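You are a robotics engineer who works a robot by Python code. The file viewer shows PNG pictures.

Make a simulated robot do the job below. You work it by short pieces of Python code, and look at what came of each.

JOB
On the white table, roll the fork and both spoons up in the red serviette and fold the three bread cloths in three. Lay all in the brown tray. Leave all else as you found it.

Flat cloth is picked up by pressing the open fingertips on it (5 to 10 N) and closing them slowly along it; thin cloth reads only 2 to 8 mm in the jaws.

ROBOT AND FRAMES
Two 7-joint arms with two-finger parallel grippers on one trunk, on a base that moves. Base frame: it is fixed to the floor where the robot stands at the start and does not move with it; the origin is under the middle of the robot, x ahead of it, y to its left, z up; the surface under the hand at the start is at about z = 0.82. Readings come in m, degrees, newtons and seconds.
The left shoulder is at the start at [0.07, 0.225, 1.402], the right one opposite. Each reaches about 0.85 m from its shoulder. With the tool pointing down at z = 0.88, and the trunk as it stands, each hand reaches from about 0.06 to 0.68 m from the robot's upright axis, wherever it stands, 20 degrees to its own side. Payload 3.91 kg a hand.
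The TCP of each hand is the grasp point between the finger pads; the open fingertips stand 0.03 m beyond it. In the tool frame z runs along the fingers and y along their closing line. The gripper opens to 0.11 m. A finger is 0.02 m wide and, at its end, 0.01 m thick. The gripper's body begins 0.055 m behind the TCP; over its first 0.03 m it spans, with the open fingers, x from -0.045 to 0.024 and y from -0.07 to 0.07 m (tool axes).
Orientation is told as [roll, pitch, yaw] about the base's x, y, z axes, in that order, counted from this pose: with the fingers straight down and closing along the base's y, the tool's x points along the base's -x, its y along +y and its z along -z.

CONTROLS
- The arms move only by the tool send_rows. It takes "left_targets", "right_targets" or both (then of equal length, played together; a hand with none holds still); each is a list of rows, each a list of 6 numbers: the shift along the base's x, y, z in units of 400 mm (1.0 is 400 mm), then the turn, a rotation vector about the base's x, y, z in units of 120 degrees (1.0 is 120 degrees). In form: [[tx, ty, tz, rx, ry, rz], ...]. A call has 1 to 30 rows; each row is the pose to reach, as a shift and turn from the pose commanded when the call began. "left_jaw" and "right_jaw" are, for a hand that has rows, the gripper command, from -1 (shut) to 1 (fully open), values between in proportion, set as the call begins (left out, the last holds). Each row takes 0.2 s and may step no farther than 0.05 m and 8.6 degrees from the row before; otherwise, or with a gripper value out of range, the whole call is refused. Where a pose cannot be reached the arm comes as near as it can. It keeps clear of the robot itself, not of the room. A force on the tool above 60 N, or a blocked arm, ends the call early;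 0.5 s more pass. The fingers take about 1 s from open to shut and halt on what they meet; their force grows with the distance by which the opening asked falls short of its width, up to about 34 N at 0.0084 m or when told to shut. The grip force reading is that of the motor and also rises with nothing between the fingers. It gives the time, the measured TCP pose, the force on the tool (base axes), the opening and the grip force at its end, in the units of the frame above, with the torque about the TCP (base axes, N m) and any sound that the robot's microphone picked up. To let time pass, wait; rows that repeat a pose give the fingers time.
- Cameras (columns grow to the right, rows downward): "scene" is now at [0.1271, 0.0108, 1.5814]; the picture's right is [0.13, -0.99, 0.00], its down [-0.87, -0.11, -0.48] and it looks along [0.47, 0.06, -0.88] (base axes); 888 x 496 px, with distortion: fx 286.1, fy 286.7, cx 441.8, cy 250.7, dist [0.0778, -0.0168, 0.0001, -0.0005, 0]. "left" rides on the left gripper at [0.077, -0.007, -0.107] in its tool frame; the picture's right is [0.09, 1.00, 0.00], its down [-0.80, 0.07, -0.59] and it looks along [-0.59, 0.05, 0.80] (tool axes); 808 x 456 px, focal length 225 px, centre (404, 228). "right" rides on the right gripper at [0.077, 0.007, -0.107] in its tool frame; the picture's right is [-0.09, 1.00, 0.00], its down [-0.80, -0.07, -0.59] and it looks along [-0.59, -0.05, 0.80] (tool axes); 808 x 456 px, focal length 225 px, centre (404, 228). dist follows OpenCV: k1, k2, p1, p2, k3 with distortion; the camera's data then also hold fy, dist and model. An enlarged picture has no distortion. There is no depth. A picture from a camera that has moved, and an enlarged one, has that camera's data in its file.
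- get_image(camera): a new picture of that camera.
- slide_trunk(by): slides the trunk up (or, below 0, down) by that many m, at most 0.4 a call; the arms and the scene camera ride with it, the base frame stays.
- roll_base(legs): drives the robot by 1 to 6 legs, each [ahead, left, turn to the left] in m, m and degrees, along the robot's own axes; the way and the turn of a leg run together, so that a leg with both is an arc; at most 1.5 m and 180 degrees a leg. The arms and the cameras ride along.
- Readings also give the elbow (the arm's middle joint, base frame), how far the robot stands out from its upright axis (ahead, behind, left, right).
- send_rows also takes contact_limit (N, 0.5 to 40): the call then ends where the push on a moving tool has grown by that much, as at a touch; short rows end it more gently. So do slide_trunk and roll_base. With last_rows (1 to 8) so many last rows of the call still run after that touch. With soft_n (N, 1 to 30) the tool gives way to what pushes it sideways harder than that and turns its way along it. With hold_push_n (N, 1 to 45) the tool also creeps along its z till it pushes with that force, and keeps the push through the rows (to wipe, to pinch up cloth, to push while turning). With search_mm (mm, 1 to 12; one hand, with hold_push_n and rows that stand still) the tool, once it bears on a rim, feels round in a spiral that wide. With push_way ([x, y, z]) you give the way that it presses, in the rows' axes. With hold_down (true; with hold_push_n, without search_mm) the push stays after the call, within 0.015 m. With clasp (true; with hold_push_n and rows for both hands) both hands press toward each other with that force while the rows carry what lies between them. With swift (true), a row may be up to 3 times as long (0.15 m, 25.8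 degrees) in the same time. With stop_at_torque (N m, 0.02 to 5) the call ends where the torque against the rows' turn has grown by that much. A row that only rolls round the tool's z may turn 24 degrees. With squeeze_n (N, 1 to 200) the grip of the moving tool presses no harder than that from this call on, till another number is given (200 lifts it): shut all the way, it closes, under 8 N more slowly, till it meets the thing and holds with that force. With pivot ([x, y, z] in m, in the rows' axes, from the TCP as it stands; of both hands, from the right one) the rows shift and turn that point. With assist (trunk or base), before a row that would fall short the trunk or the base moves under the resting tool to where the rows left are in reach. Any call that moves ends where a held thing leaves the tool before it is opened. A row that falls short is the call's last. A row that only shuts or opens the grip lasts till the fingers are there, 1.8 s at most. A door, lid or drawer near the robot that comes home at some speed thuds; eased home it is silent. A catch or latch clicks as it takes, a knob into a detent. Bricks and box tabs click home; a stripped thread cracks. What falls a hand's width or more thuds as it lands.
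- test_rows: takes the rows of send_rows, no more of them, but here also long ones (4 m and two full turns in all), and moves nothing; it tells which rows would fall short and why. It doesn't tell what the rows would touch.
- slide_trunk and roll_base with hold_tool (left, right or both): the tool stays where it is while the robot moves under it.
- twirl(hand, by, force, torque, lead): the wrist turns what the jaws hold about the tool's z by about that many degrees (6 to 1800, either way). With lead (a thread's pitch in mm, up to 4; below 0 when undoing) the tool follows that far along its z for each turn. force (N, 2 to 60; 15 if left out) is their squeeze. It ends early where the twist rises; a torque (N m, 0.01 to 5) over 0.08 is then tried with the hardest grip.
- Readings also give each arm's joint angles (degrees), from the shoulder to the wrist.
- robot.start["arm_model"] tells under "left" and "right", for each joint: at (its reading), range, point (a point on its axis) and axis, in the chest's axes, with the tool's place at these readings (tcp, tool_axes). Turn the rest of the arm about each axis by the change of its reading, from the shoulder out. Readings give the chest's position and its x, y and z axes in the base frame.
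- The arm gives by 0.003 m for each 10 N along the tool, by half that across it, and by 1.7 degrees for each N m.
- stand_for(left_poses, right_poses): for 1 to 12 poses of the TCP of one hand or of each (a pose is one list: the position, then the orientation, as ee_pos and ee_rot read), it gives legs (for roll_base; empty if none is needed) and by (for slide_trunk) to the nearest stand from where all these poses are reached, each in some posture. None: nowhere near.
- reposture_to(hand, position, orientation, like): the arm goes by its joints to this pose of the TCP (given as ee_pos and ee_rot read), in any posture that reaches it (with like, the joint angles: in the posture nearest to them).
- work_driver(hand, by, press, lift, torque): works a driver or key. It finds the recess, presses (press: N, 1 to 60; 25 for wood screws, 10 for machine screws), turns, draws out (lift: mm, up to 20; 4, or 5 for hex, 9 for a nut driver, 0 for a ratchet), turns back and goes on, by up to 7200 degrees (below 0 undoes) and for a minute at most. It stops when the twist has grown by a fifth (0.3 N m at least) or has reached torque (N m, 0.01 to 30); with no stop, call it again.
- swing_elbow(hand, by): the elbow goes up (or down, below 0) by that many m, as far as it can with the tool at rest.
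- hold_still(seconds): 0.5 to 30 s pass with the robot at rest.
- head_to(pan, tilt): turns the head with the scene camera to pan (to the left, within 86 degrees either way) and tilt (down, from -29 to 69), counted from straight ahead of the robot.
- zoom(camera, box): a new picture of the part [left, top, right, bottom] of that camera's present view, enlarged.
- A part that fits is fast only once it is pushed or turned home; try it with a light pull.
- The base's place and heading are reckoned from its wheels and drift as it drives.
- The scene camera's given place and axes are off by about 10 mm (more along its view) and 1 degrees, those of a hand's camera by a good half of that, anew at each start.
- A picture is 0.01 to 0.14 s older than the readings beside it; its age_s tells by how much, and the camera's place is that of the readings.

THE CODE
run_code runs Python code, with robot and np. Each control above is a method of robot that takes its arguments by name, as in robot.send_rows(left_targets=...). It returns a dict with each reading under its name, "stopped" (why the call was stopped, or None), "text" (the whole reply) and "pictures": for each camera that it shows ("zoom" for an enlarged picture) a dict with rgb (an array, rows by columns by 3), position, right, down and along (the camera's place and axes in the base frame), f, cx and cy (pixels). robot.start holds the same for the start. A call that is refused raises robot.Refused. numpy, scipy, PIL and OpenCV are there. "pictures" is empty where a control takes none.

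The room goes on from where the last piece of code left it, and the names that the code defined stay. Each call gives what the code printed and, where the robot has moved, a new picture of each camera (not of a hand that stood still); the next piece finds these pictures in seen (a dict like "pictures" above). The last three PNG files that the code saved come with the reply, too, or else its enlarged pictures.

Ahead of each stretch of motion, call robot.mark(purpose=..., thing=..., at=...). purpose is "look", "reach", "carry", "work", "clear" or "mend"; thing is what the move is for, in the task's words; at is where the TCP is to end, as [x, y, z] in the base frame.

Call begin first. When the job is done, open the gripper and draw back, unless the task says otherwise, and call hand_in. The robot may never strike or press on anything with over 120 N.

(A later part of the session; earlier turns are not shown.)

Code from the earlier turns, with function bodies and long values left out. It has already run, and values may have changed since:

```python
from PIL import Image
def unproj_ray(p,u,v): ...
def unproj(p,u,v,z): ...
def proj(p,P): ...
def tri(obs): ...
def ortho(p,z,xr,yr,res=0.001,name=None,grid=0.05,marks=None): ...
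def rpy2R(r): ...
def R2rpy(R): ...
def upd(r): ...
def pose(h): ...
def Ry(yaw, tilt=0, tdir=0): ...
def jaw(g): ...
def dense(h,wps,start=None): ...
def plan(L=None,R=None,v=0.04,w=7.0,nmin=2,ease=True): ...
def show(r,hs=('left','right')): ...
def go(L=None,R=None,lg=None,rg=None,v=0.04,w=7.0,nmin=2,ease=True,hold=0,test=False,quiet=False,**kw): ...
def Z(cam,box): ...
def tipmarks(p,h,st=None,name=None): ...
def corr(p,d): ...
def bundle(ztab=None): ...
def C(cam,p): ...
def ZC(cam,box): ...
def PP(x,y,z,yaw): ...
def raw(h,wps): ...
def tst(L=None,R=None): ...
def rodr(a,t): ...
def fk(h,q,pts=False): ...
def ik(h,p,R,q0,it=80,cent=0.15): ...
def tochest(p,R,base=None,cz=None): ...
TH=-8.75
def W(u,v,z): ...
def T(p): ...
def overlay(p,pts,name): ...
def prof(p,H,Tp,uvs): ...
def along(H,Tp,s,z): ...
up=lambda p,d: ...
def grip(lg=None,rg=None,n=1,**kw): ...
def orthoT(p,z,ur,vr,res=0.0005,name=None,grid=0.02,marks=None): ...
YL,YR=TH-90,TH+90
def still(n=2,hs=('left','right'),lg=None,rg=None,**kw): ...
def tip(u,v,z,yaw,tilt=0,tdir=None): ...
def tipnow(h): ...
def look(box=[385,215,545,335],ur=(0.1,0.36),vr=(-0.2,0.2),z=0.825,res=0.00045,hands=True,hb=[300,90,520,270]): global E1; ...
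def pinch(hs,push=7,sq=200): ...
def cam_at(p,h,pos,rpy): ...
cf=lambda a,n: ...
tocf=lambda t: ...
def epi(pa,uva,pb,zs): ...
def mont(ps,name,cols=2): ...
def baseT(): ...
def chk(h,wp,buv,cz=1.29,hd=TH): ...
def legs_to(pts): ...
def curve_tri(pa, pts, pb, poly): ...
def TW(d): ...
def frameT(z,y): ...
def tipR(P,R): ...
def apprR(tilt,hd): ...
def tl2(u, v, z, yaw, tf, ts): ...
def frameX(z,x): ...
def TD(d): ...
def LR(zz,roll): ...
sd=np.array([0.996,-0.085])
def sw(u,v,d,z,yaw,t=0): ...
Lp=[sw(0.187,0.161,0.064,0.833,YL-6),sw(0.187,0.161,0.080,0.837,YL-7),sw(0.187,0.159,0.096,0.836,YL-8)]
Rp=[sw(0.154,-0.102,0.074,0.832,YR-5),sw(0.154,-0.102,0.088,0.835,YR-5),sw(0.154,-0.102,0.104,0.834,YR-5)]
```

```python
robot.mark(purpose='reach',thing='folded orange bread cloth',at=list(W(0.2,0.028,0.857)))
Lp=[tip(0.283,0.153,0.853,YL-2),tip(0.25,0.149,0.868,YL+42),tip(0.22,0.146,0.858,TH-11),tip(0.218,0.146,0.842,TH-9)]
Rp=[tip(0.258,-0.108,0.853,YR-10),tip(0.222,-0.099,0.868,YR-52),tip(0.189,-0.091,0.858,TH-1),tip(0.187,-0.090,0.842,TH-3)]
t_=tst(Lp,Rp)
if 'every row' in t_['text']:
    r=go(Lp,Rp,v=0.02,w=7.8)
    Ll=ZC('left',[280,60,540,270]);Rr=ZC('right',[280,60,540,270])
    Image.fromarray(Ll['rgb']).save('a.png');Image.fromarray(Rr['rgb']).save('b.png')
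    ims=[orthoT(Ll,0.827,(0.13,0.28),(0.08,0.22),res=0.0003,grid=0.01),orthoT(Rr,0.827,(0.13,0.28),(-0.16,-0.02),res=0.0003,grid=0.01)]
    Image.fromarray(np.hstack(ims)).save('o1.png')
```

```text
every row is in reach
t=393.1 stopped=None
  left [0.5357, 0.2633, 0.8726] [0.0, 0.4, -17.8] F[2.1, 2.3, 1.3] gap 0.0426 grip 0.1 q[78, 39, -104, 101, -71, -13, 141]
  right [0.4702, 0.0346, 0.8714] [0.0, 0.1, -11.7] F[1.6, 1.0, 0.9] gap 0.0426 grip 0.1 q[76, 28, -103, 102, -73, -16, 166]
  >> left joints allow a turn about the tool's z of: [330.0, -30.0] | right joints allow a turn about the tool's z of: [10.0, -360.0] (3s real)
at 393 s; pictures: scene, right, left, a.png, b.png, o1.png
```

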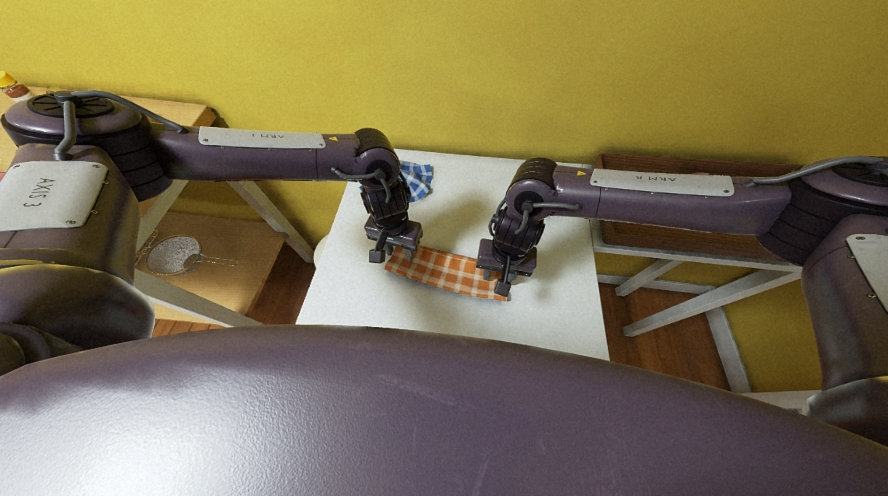

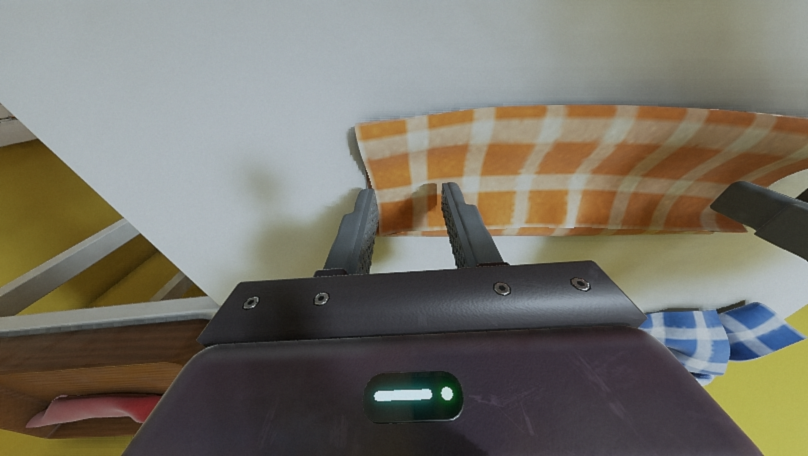

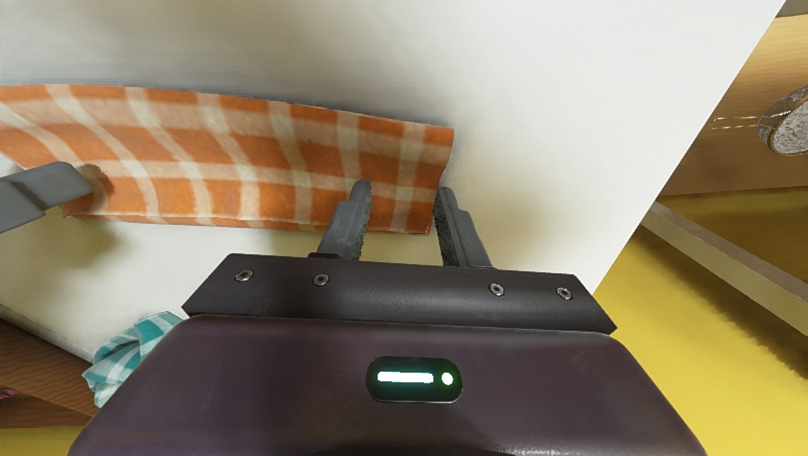

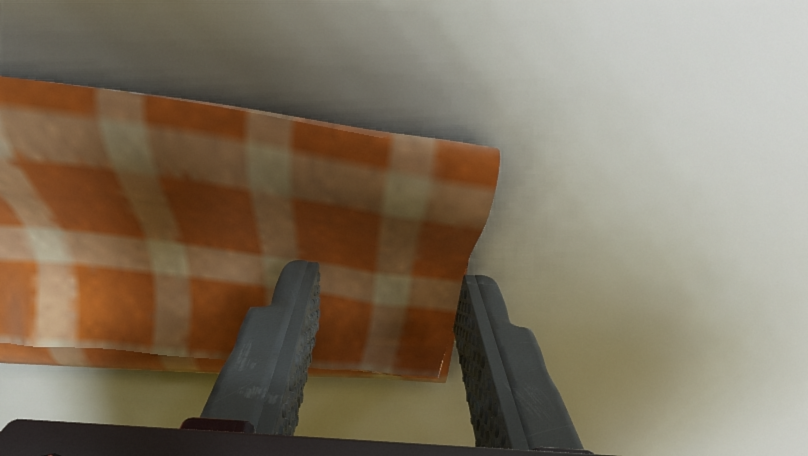

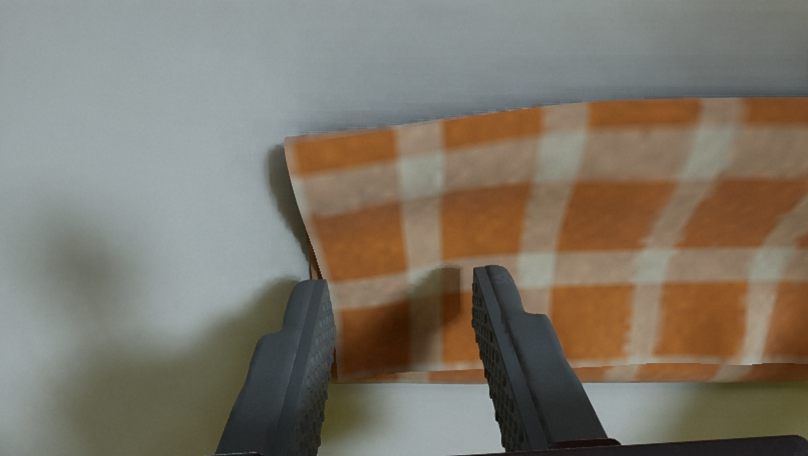

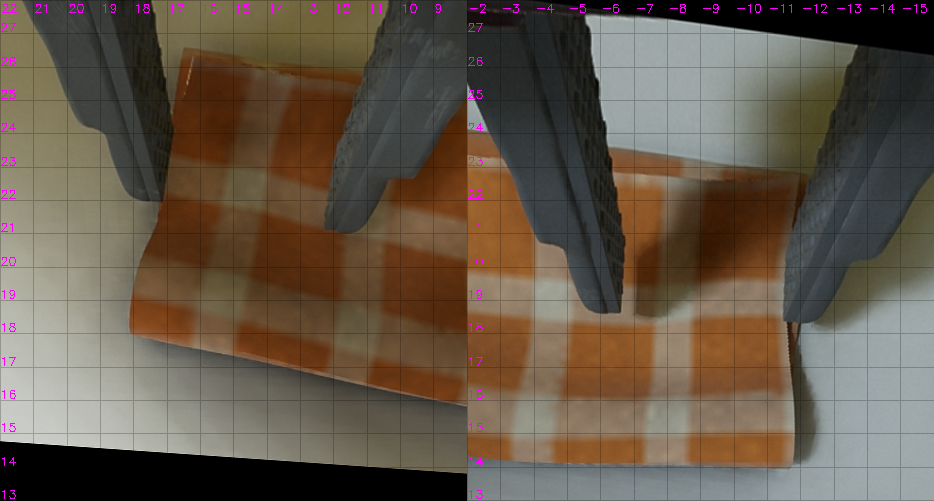

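```python
r=go([tip(0.217,0.143,0.8275,TH-9)],[tip(0.187,-0.087,0.8275,TH-2)],v=0.01)
r=pinch(('left','right'),push=8)
Image.fromarray(Z('left',[280,60,540,270])['rgb']).save('a.png');Image.fromarray(Z('right',[280,60,540,270])['rgb']).save('b.png')
look(box=[340,200,560,345],ur=(0.06,0.36),vr=(-0.16,0.24),z=0.826,res=0.00045,hands=False)
```

```text
t=394.2 stopped=None
  left [0.5337, 0.2603, 0.8574] [0.2, 0.0, -17.9] F[1.1, 2.4, -0.3] gap 0.0426 grip 0.1 q[76, 38, -105, 100, -69, -15, 141]
  right [0.4686, 0.0371, 0.8583] [-0.1, 0.2, -11.1] F[-0.5, 0.4, 1.3] gap 0.0426 grip 0.0 q[75, 27, -104, 100, -72, -17, 165]
  >> left joints allow a turn about the tool's z of: [330.0, -30.0] | right joints allow a turn about the tool's z of: [10.0, -350.0] (2s real)
t=395.8 stopped=None
  left [0.5339, 0.2596, 0.8536] [0.3, -0.1, -18.0] F[1.6, 2.0, 5.6] gap 0.0418 grip 0.7 q[76, 38, -105, 99, -68, -15, 140]
  right [0.4684, 0.0368, 0.8543] [-0.3, 0.2, -10.6] F[1.1, 0.3, 3.8] gap 0.0372 grip 0.0 q[74, 26, -104, 99, -72, -17, 164]
t=401.3 stopped=None
  left [0.5333, 0.256, 0.8537] [-0.7, -0.1, -18.0] F[-2.3, -6.4, 8.1] gap 0.0053 grip 7.1 q[75, 38, -104, 99, -68, -15, 140]
  right [0.4703, 0.0414, 0.854] [0.9, 0.0, -10.8] F[4.2, 8.3, 8.8] gap 0.0072 grip 7.5 q[74, 26, -104, 99, -71, -17, 163]
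at 401 s; pictures: scene, right, left, a.png, b.png, o1.png
```

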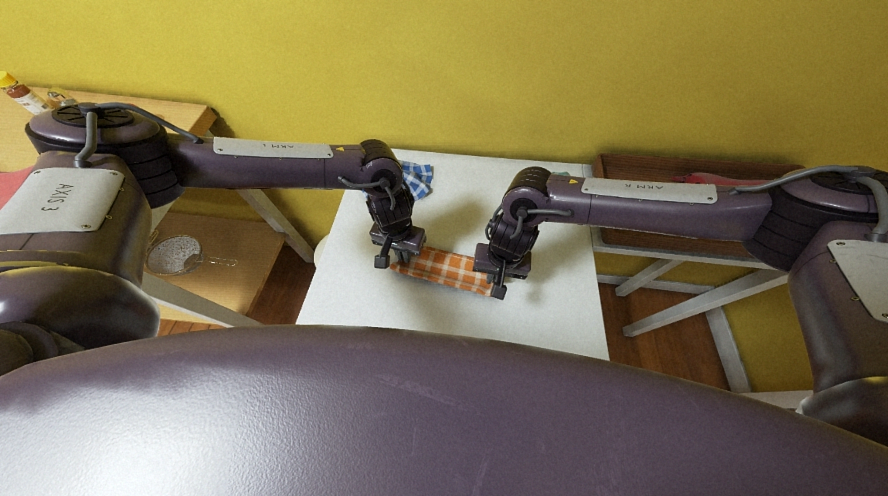

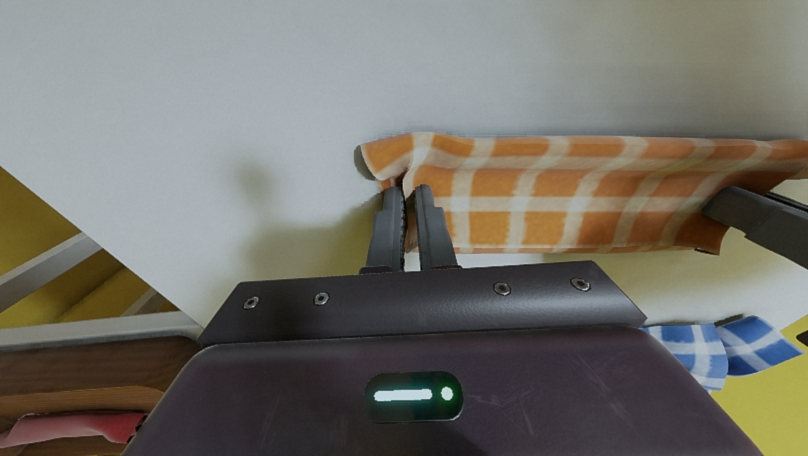

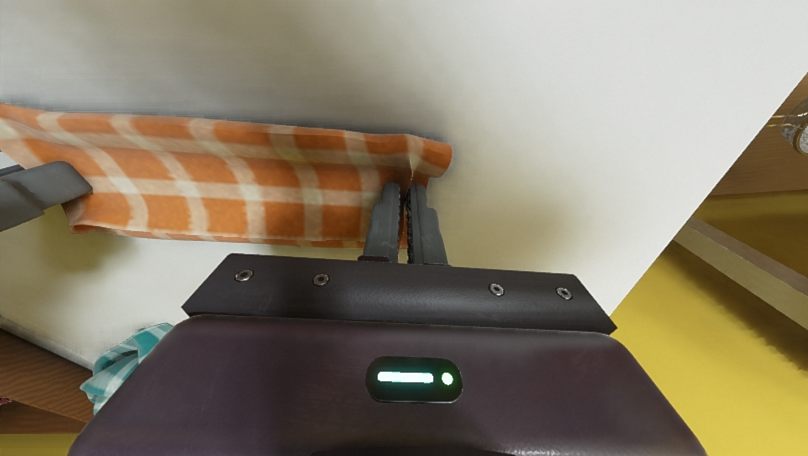

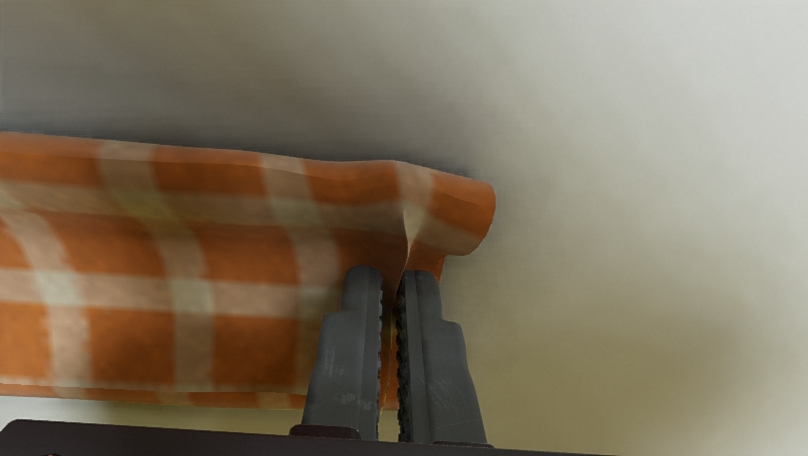

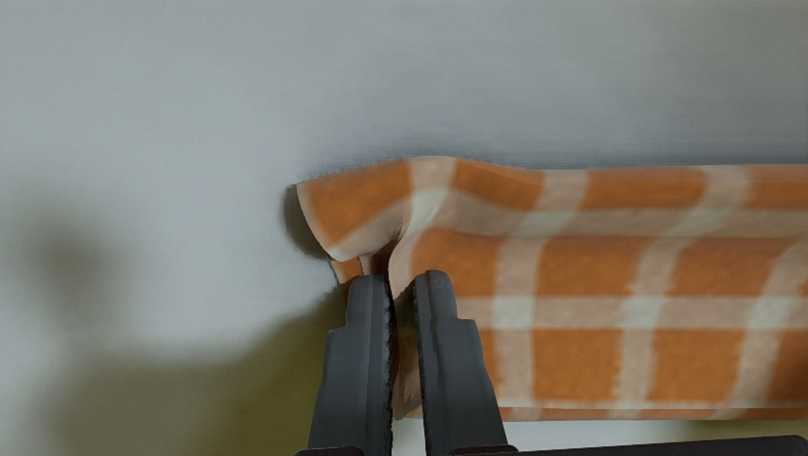

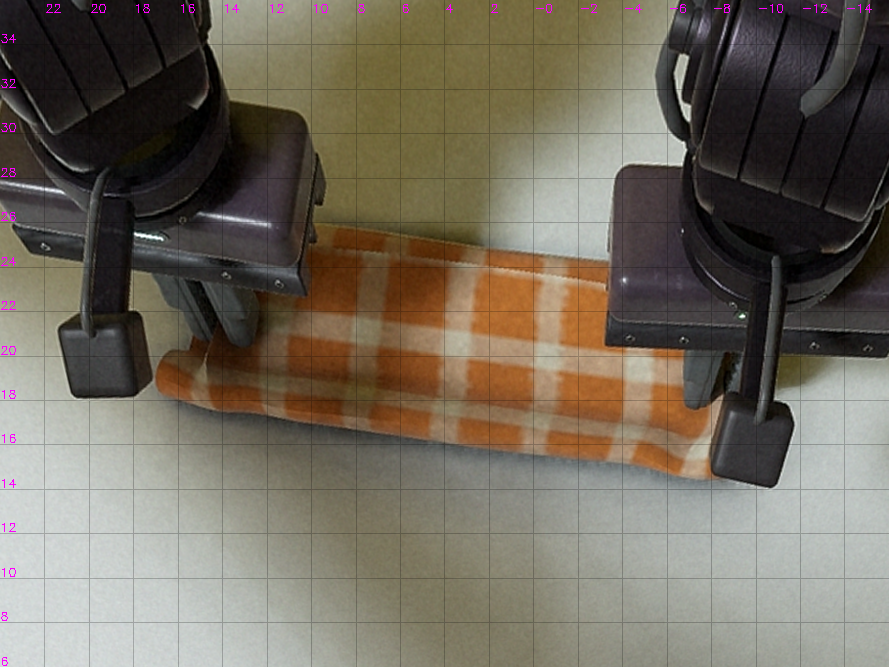

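```python
print(r['text'][-400:]);a=tipnow('left');b=tipnow('right');print(a,b)
r=go([tip(0.2155,0.131,a[2]+0.0005,TH-9)],[tip(0.1885,-0.075,b[2]+0.0005,TH-2)],lg=0,rg=0,v=0.006,hold=2,squeeze_n=200)
Image.fromarray(Z('left',[280,60,540,270])['rgb']).save('a.png');Image.fromarray(Z('right',[280,60,540,270])['rgb']).save('b.png')
```

```text
llow a turn about the tool's z of: [330.0, -40.0]
right joints allow a turn about the tool's z of: [10.0, -350.0]
trunk travel left (down, up): [-0.785, 0.155]
robot x, y, heading: [0.0917, 0.1734, -8.7]
stands out: [0.5, 0.26, 0.47, 0.41]
chest position: [0.0942, 0.1705, 1.2904]
chest axes: [[0.9888, -0.1495, -0.0028], [0.1495, 0.9888, -0.0003], [0.0028, -0.0001, 1.0]]
head pan, tilt: [7.3, 61.3]
[0.2167 0.1382 0.8237] [ 0.1871 -0.0826  0.824 ]
t=402.7 stopped=None
  left [0.5315, 0.2519, 0.8537] [0.6, -0.3, -17.5] F[0.4, 1.4, 7.0] gap 0.0046 grip 3.7 q[75, 37, -104, 99, -69, -16, 142]
  right [0.4715, 0.0467, 0.8539] [-0.5, -0.2, -10.7] F[0.8, 2.7, 11.3] gap 0.0023 grip 33.5 q[74, 24, -104, 98, -72, -18, 165]
  >> left joints allow a turn about the tool's z of: [330.0, -30.0] | right joints allow a turn about the tool's z of: [10.0, -360.0] (6s real)
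at 403 s; pictures: scene, right, left, a.png, b.png
```

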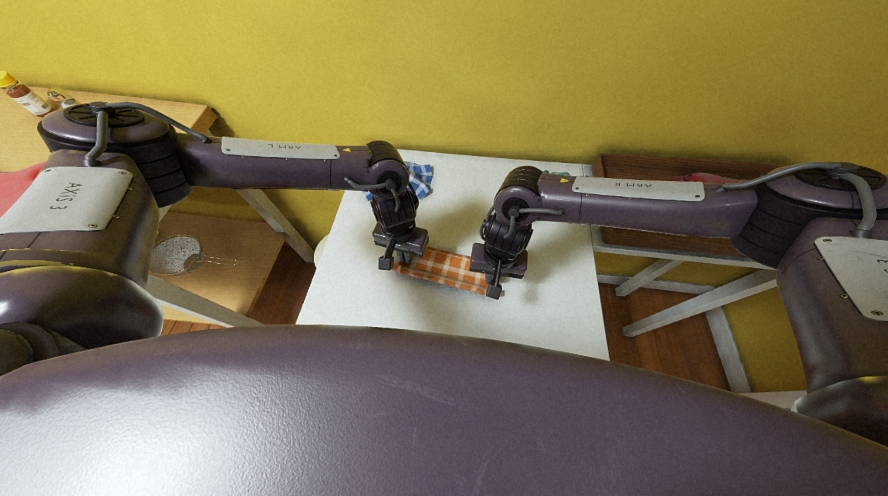

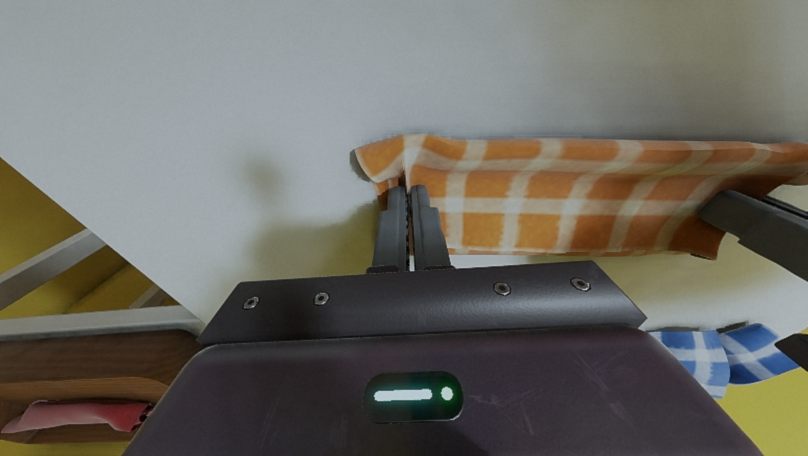

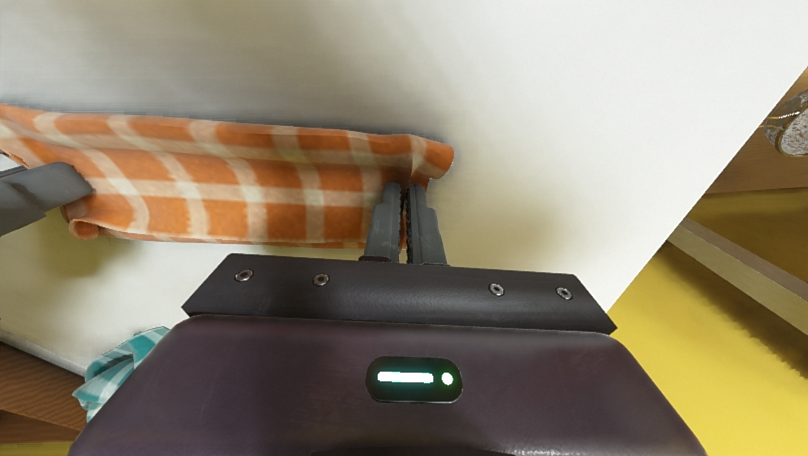

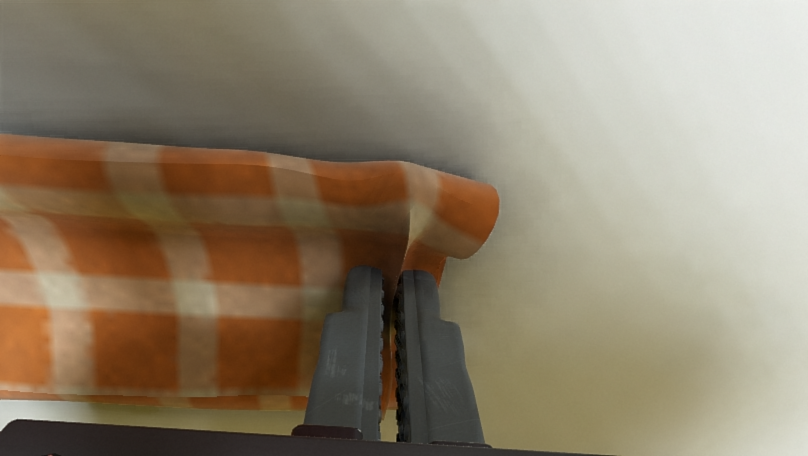

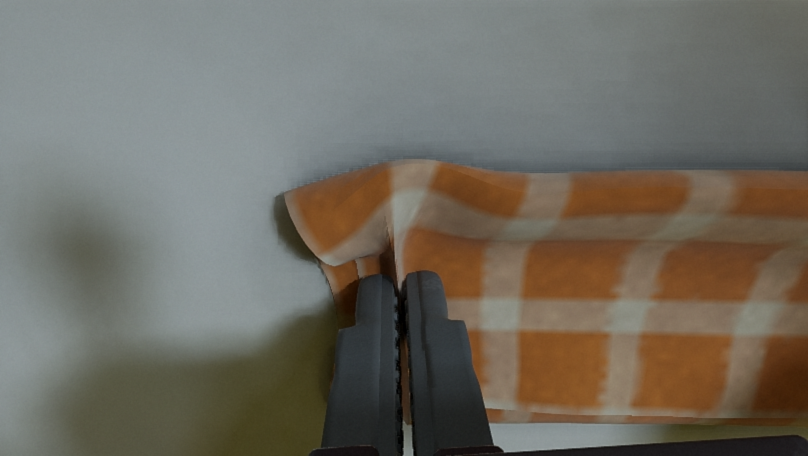

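```python
r=grip(lg=0,n=2,squeeze_n=60)
print(r['text'][:300])
```

```text
t=403.2 stopped=None
  left [0.5315, 0.2519, 0.8537] [0.6, -0.3, -17.5] F[0.5, 1.4, 7.1] gap 0.0046 grip 3.9 q[75, 37, -104, 99, -69, -16, 142]
clock: 403.2
left_ee_pos: [0.5315, 0.2519, 0.8537]
left_ee_rot: [0.6, -0.3, -17.5]
left_ft_force: [0.5, 1.4, 7.1]
left_mean force: [0.53, 1.48, 7.05]
left_moment: [-0.22, 0.05, 0.14]
left_finger_gap: 0.0046
left_grip_force: 3.9
left_joint angles: [75.3, 36.6, -104.1, 98.7, -69.1, -15.8, 141.9]
left_
at 403 s; pictures: scene
```

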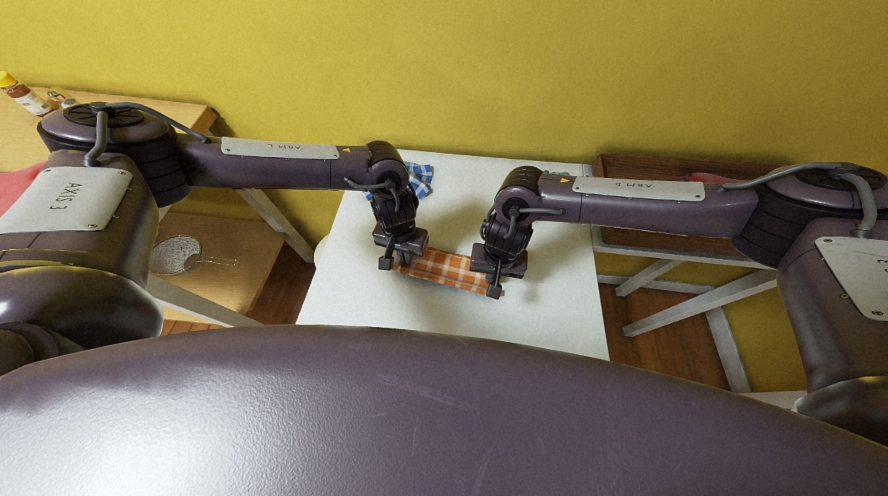

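```python
r=grip(lg=0.009)
r=grip(lg=0,squeeze_n=200)
Image.fromarray(Z('left',[280,60,540,270])['rgb']).save('a.png')
```

```text
t=404.8 stopped=None
  left [0.5313, 0.2514, 0.8543] [0.4, -0.2, -17.4] F[1.4, 0.8, 2.3] gap 0.0084 grip 0.0 q[75, 37, -104, 99, -69, -16, 142]
t=405.6 stopped=None
  left [0.5309, 0.2509, 0.8543] [0.2, -0.2, -17.4] F[1.8, -1.0, 1.3] gap 0.0023 grip 19.1 q[75, 37, -104, 99, -69, -16, 142]
at 406 s; pictures: scene, a.png
```

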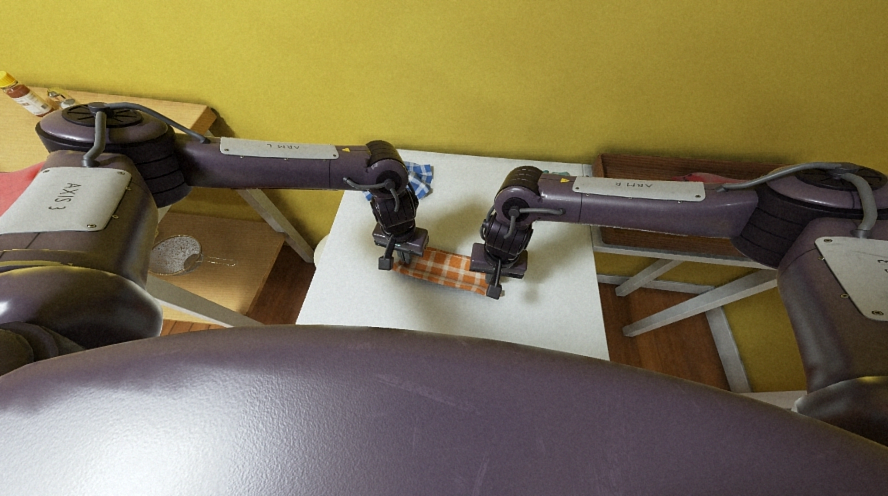

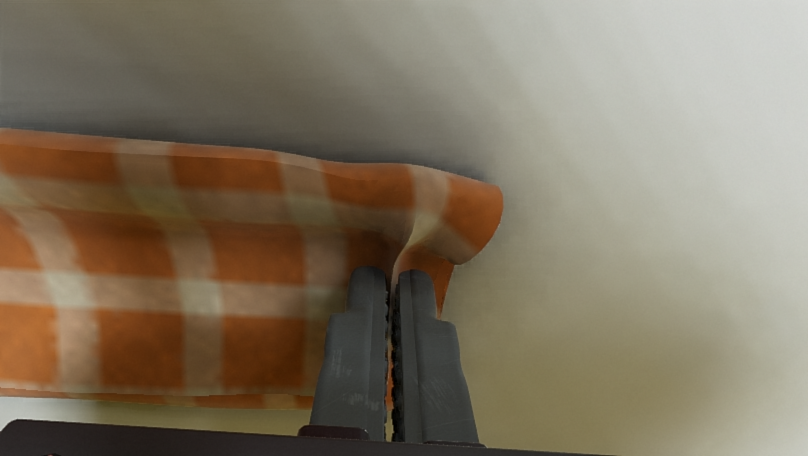

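```python
robot.mark(purpose='carry',thing='folded orange bread cloth',at=list(W(0.2,0.028,0.875)))
r=go([tip(0.2145,0.128,0.845,TH-8)],[tip(0.189,-0.073,0.845,TH-3)],v=0.009)
Image.fromarray(Z('left',[0,60,540,290])['rgb']).save('a.png');Image.fromarray(Z('right',[280,60,808,290])['rgb']).save('b.png')
Image.fromarray(Z('scene',[370,225,530,315])['rgb']).save('c.png')
```

```text
t=406.7 stopped=None
  left [0.5301, 0.2476, 0.8716] [0.6, 0.1, -17.3] F[0.3, 1.4, 1.4] gap 0.0023 grip 19.5 q[77, 37, -103, 101, -72, -15, 144]
  right [0.4731, 0.0494, 0.8721] [-0.3, 0.0, -11.5] F[1.2, 1.4, 0.3] gap 0.0023 grip 33.6 q[75, 25, -102, 100, -75, -17, 167]
  >> left joints allow a turn about the tool's z of: [330.0, -30.0] | right joints allow a turn about the tool's z of: [10.0, -360.0] (4s real)
at 407 s; pictures: scene, right, left, a.png, b.png, c.png
```

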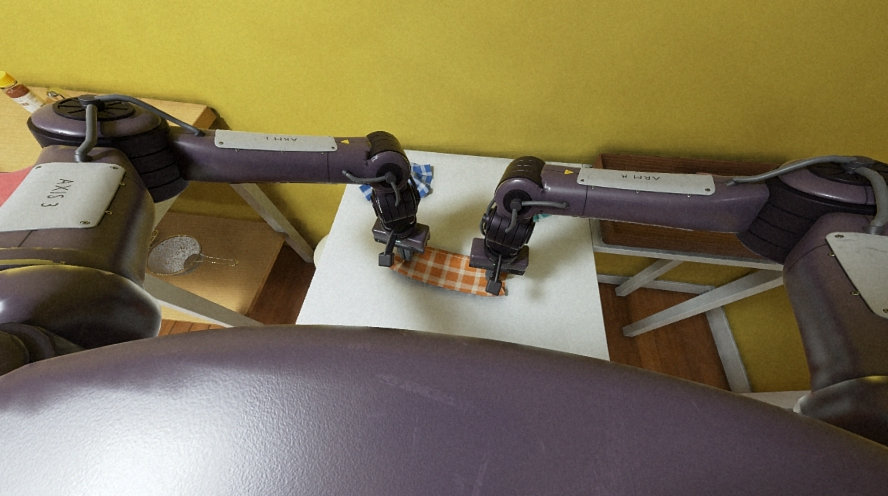

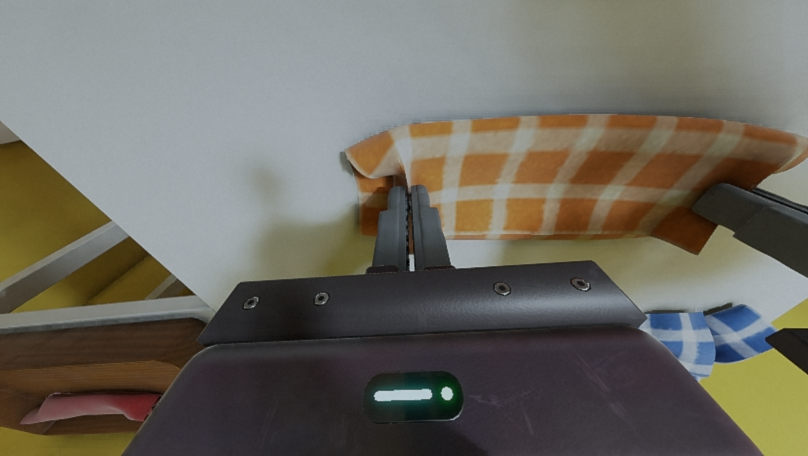

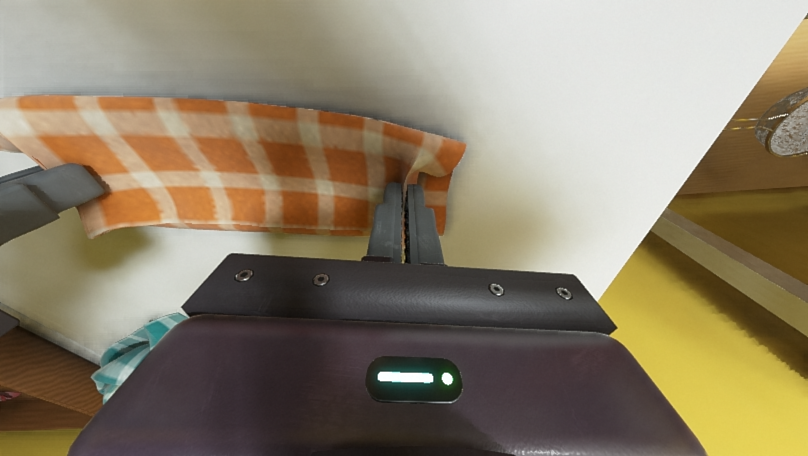

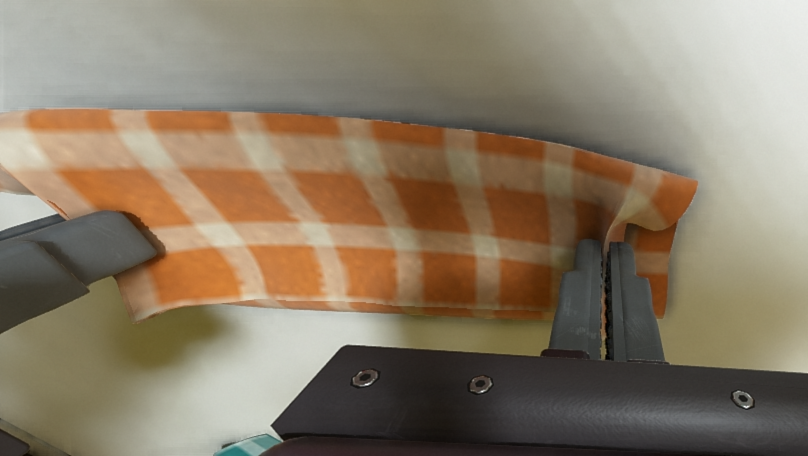

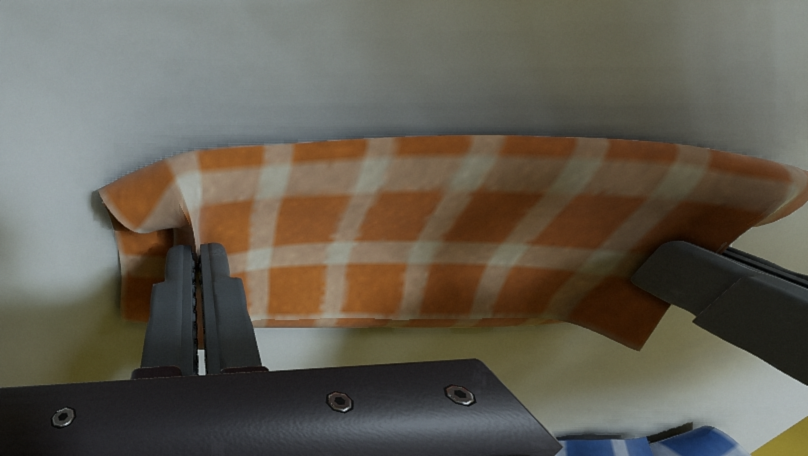

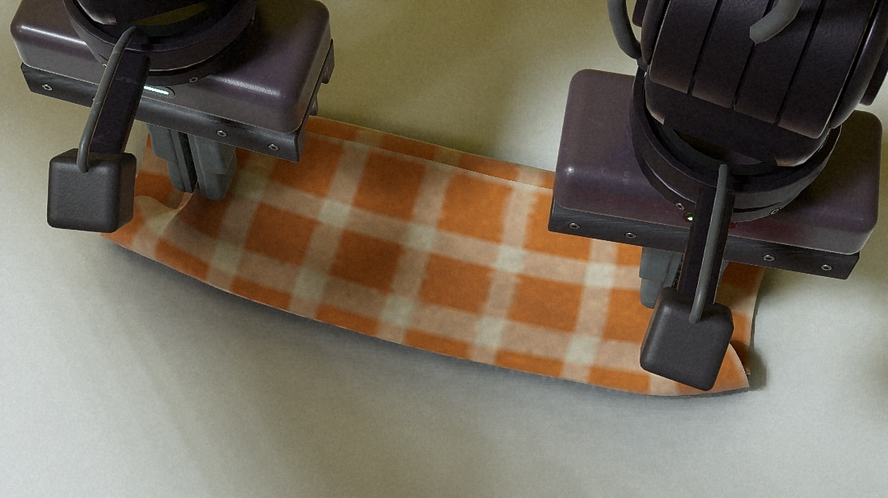

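```python
robot.mark(purpose='mend',thing='folded orange bread cloth',at=list(W(0.2,0.028,0.856)))
r=go([tip(0.2155,0.129,0.8262,TH-8)],[tip(0.1885,-0.074,0.8262,TH-3)],v=0.009)
Image.fromarray(Z('left',[280,60,540,270])['rgb']).save('c.png')
r=go([tip(0.2175,0.145,0.8258,TH-8)],[tip(0.1875,-0.090,0.8258,TH-3)],lg=0.042,rg=0.042,nmin=2,hold=2)
Image.fromarray(Z('left',[280,60,540,270])['rgb']).save('a.png');Image.fromarray(Z('right',[280,60,540,270])['rgb']).save('b.png')
```

```text
t=408.4 stopped=None
  left [0.5302, 0.2476, 0.8564] [0.1, 0.0, -16.8] F[1.7, 2.4, 1.1] gap 0.0023 grip 18.9 q[75, 37, -103, 99, -70, -16, 143]
  right [0.4734, 0.0497, 0.8561] [0.0, 0.3, -12.0] F[0.2, 0.8, 0.9] gap 0.0023 grip 33.7 q[73, 24, -102, 98, -73, -18, 166]
  >> left joints allow a turn about the tool's z of: [330.0, -30.0] | right joints allow a turn about the tool's z of: [10.0, -360.0] (11s real)
t=410.2 stopped=None
  left [0.5351, 0.2619, 0.8555] [0.0, 0.1, -16.3] F[1.6, 0.7, 1.2] gap 0.0422 grip 0.1 q[75, 39, -103, 99, -69, -15, 141]
  right [0.469, 0.0348, 0.8552] [0.1, -0.2, -12.0] F[3.0, 2.3, 2.1] gap 0.0422 grip 0.0 q[73, 28, -103, 100, -72, -18, 165]
  >> left joints allow a turn about the tool's z of: [330.0, -30.0] | right joints allow a turn about the tool's z of: [10.0, -360.0] (10s real)
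at 410 s; pictures: scene, right, left, c.png, a.png, b.png
```

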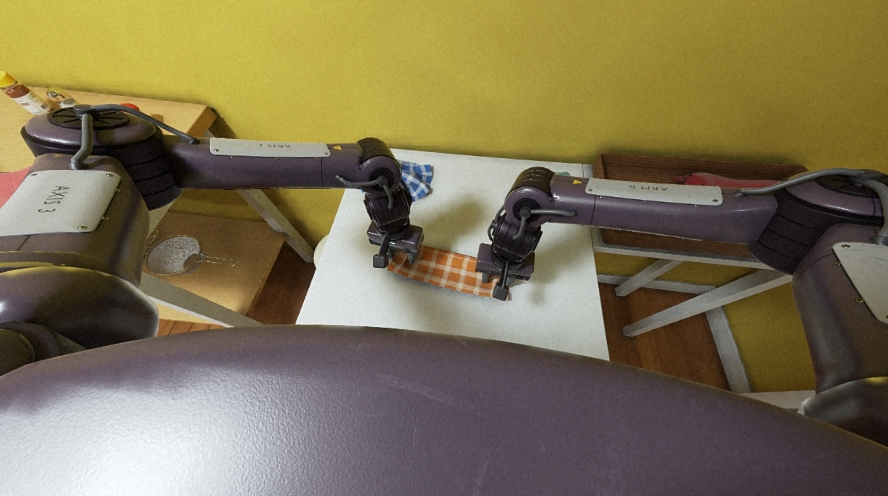

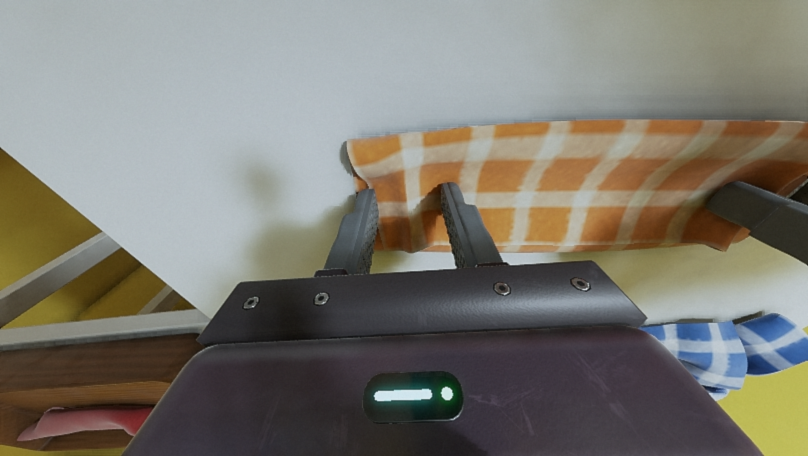

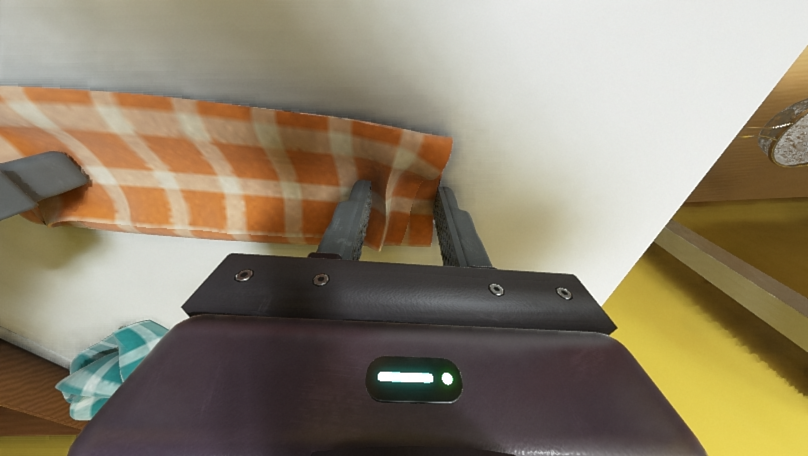

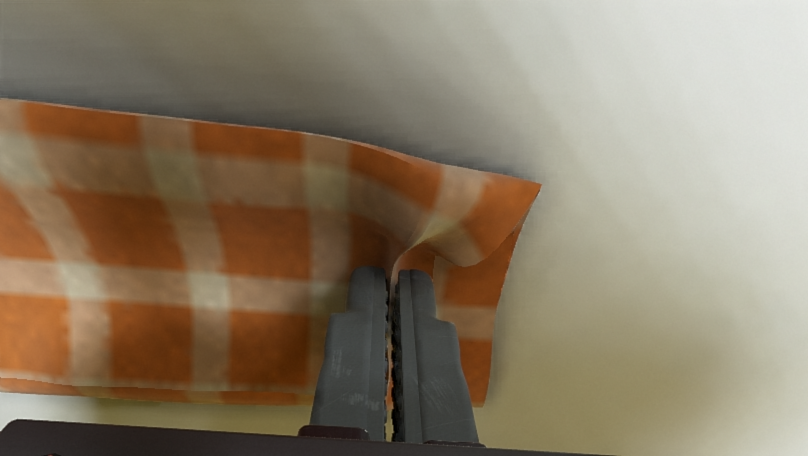

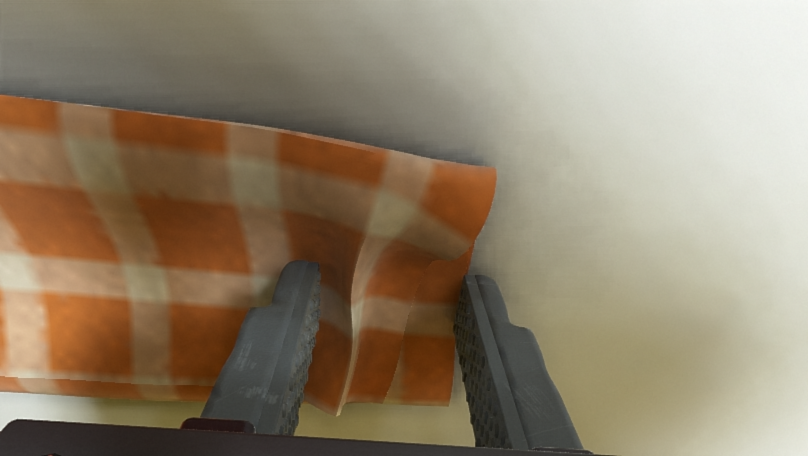

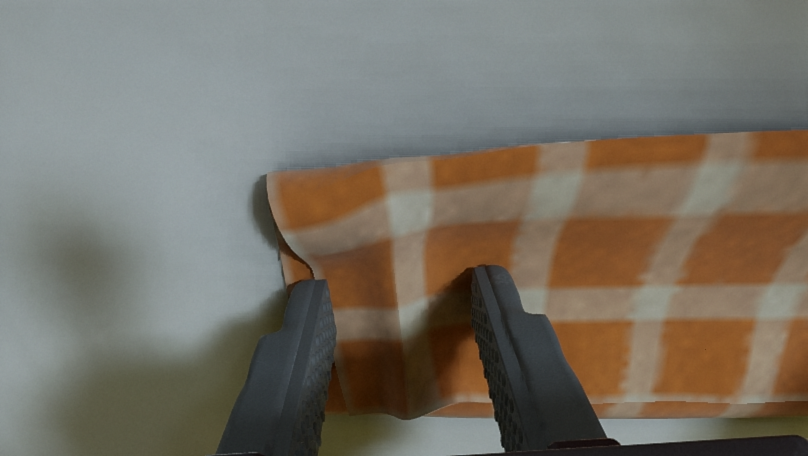

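```python
robot.mark(purpose='reach',thing='folded orange bread cloth',at=list(W(0.2,0.028,0.857)))
Lp=[tip(0.2175,0.146,0.852,TH-14),tip(0.216,0.136,0.868,TH-52),tip(0.214,0.125,0.862,YL-9)]
Rp=[tip(0.1875,-0.091,0.852,TH+3),tip(0.187,-0.086,0.868,TH+42),tip(0.187,-0.08,0.862,YR-5)]
r=go(Lp,Rp,v=0.02,w=7.8)
Ll=ZC('left',[280,90,540,290]);Rr=ZC('right',[280,90,540,290])
Image.fromarray(Ll['rgb']).save('a.png');Image.fromarray(Rr['rgb']).save('b.png')
look(box=[340,200,560,345],ur=(0.1,0.32),vr=(-0.16,0.24),z=0.826,res=0.00045,hands=False)
```

```text
t=413.5 stopped=None
  left [0.5294, 0.2427, 0.8921] [-0.4, -0.1, -107.8] F[2.2, 2.0, -0.2] gap 0.0422 grip 0.1 q[86, 35, -111, 104, -68, -8, 58]
  right [0.4714, 0.0442, 0.8919] [0.0, 0.1, 76.3] F[0.7, 0.4, 1.7] gap 0.0422 grip 0.0 q[88, 24, -113, 105, -67, -8, 85]
  >> left joints allow a turn about the tool's z of: [240.0, -120.0] | right joints allow a turn about the tool's z of: [90.0, -270.0] (5s real)
at 413 s; pictures: scene, right, left, a.png, b.png, o1.png
```

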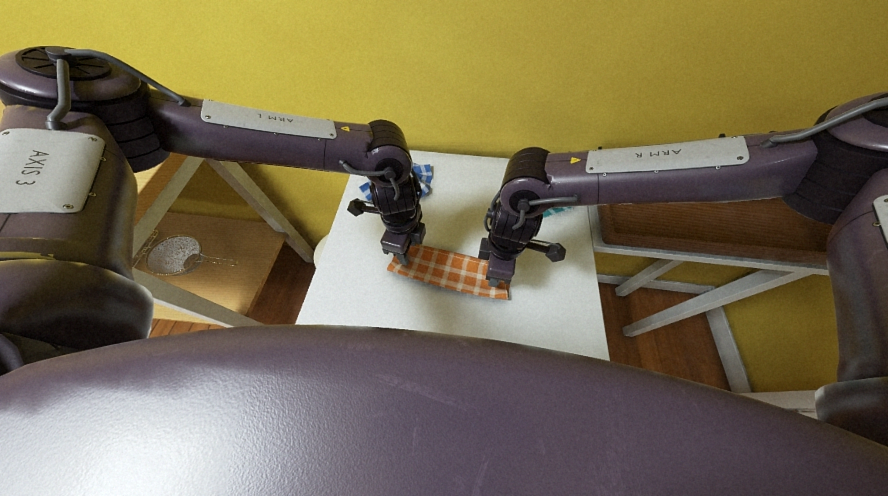

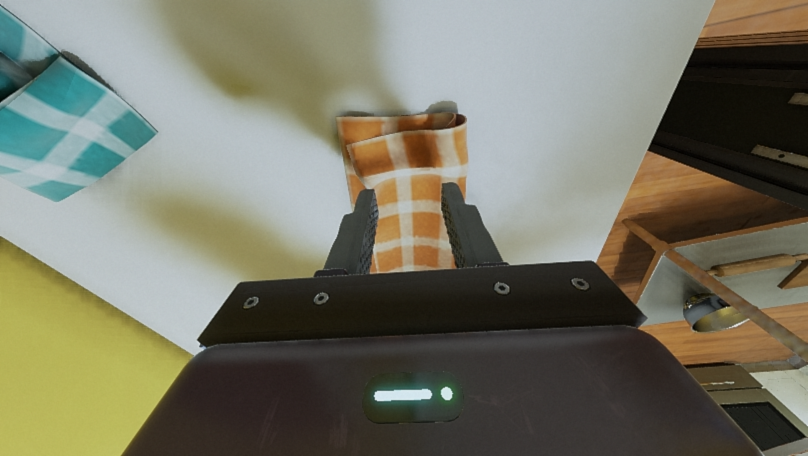

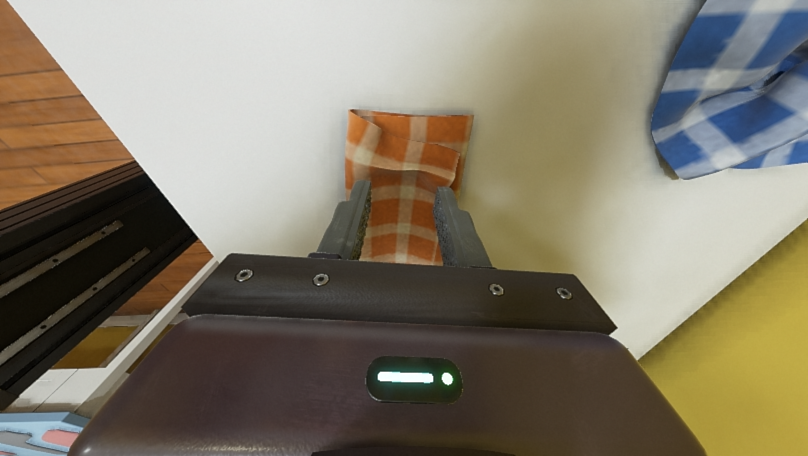

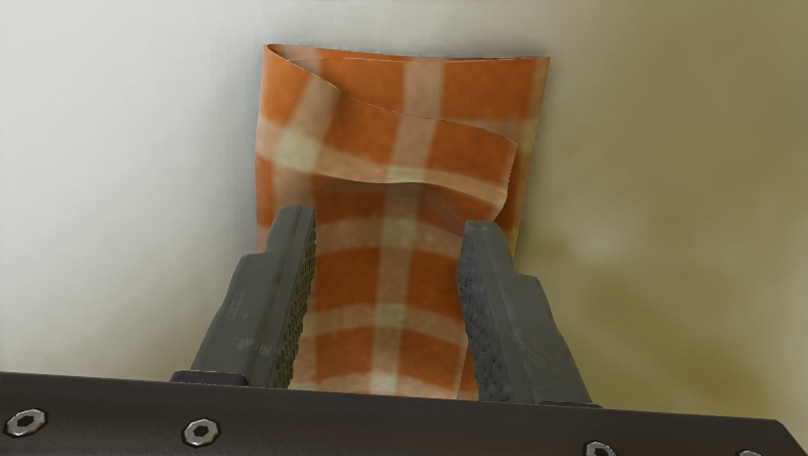

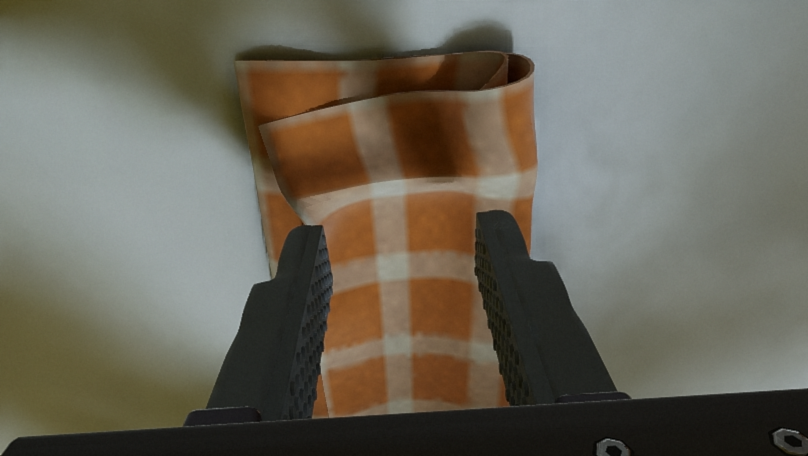

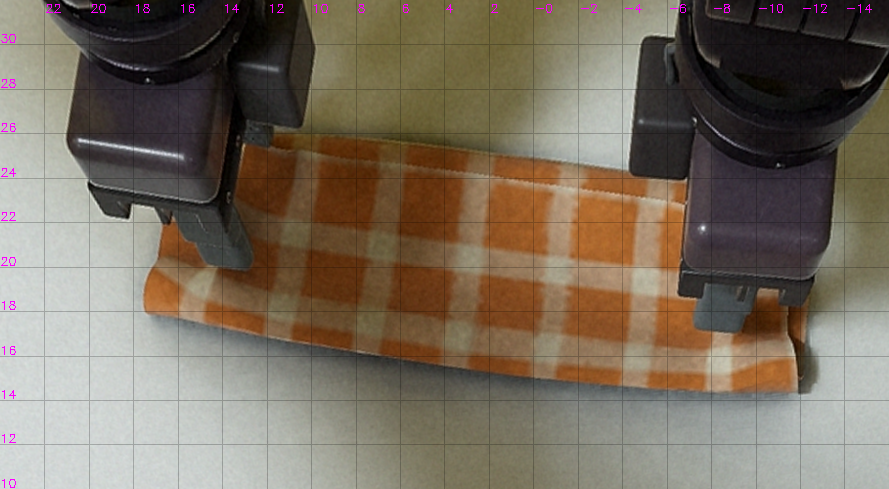

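```python
r=go([tip(0.210,0.110,0.845,YL-7),tip(0.2095,0.108,0.826,YL-7)],[tip(0.1875,-0.064,0.845,YR-5),tip(0.1875,-0.062,0.826,YR-5)],lg=0.066,rg=0.066,v=0.012)
Image.fromarray(Z('left',[280,90,540,290])['rgb']).save('c.png')
r=pinch(('left','right'),push=7)
Image.fromarray(Z('left',[280,90,540,290])['rgb']).save('a.png');Image.fromarray(Z('right',[280,90,540,290])['rgb']).save('b.png')
```

```text
t=414.9 stopped=None
  left [0.5204, 0.2269, 0.8566] [0.3, 0.0, -106.1] F[2.2, 1.7, 4.1] gap 0.0665 grip 0.0 q[82, 31, -114, 100, -64, -12, 60]
  right [0.4733, 0.0621, 0.8567] [0.0, 0.1, 76.3] F[0.3, 1.4, 2.7] gap 0.0661 grip 0.3 q[83, 19, -115, 98, -64, -10, 84]
  >> left joints allow a turn about the tool's z of: [250.0, -120.0] | right joints allow a turn about the tool's z of: [100.0, -270.0] (5s real)
t=416.2 stopped=None
  left [0.5206, 0.227, 0.8553] [0.2, 0.1, -106.1] F[2.2, 2.4, 5.4] gap 0.0665 grip 0.9 q[82, 31, -114, 100, -64, -11, 60]
  right [0.4736, 0.0624, 0.8551] [0.3, 0.2, 76.3] F[0.6, 0.4, 5.6] gap 0.0661 grip 0.1 q[83, 19, -115, 98, -64, -10, 84]
t=421.3 stopped=None
  left [0.5206, 0.2273, 0.8549] [0.3, 0.1, -105.8] F[-0.3, 2.9, 6.8] gap 0.0 grip 26.1 q[82, 31, -113, 100, -64, -12, 60]
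  right [0.4743, 0.0631, 0.8549] [-0.1, -0.1, 76.2] F[2.4, 1.7, 6.9] gap 0.0023 grip 7.7 q[83, 19, -115, 98, -64, -11, 84]
at 421 s; pictures: scene, right, left, c.png, a.png, b.png
```

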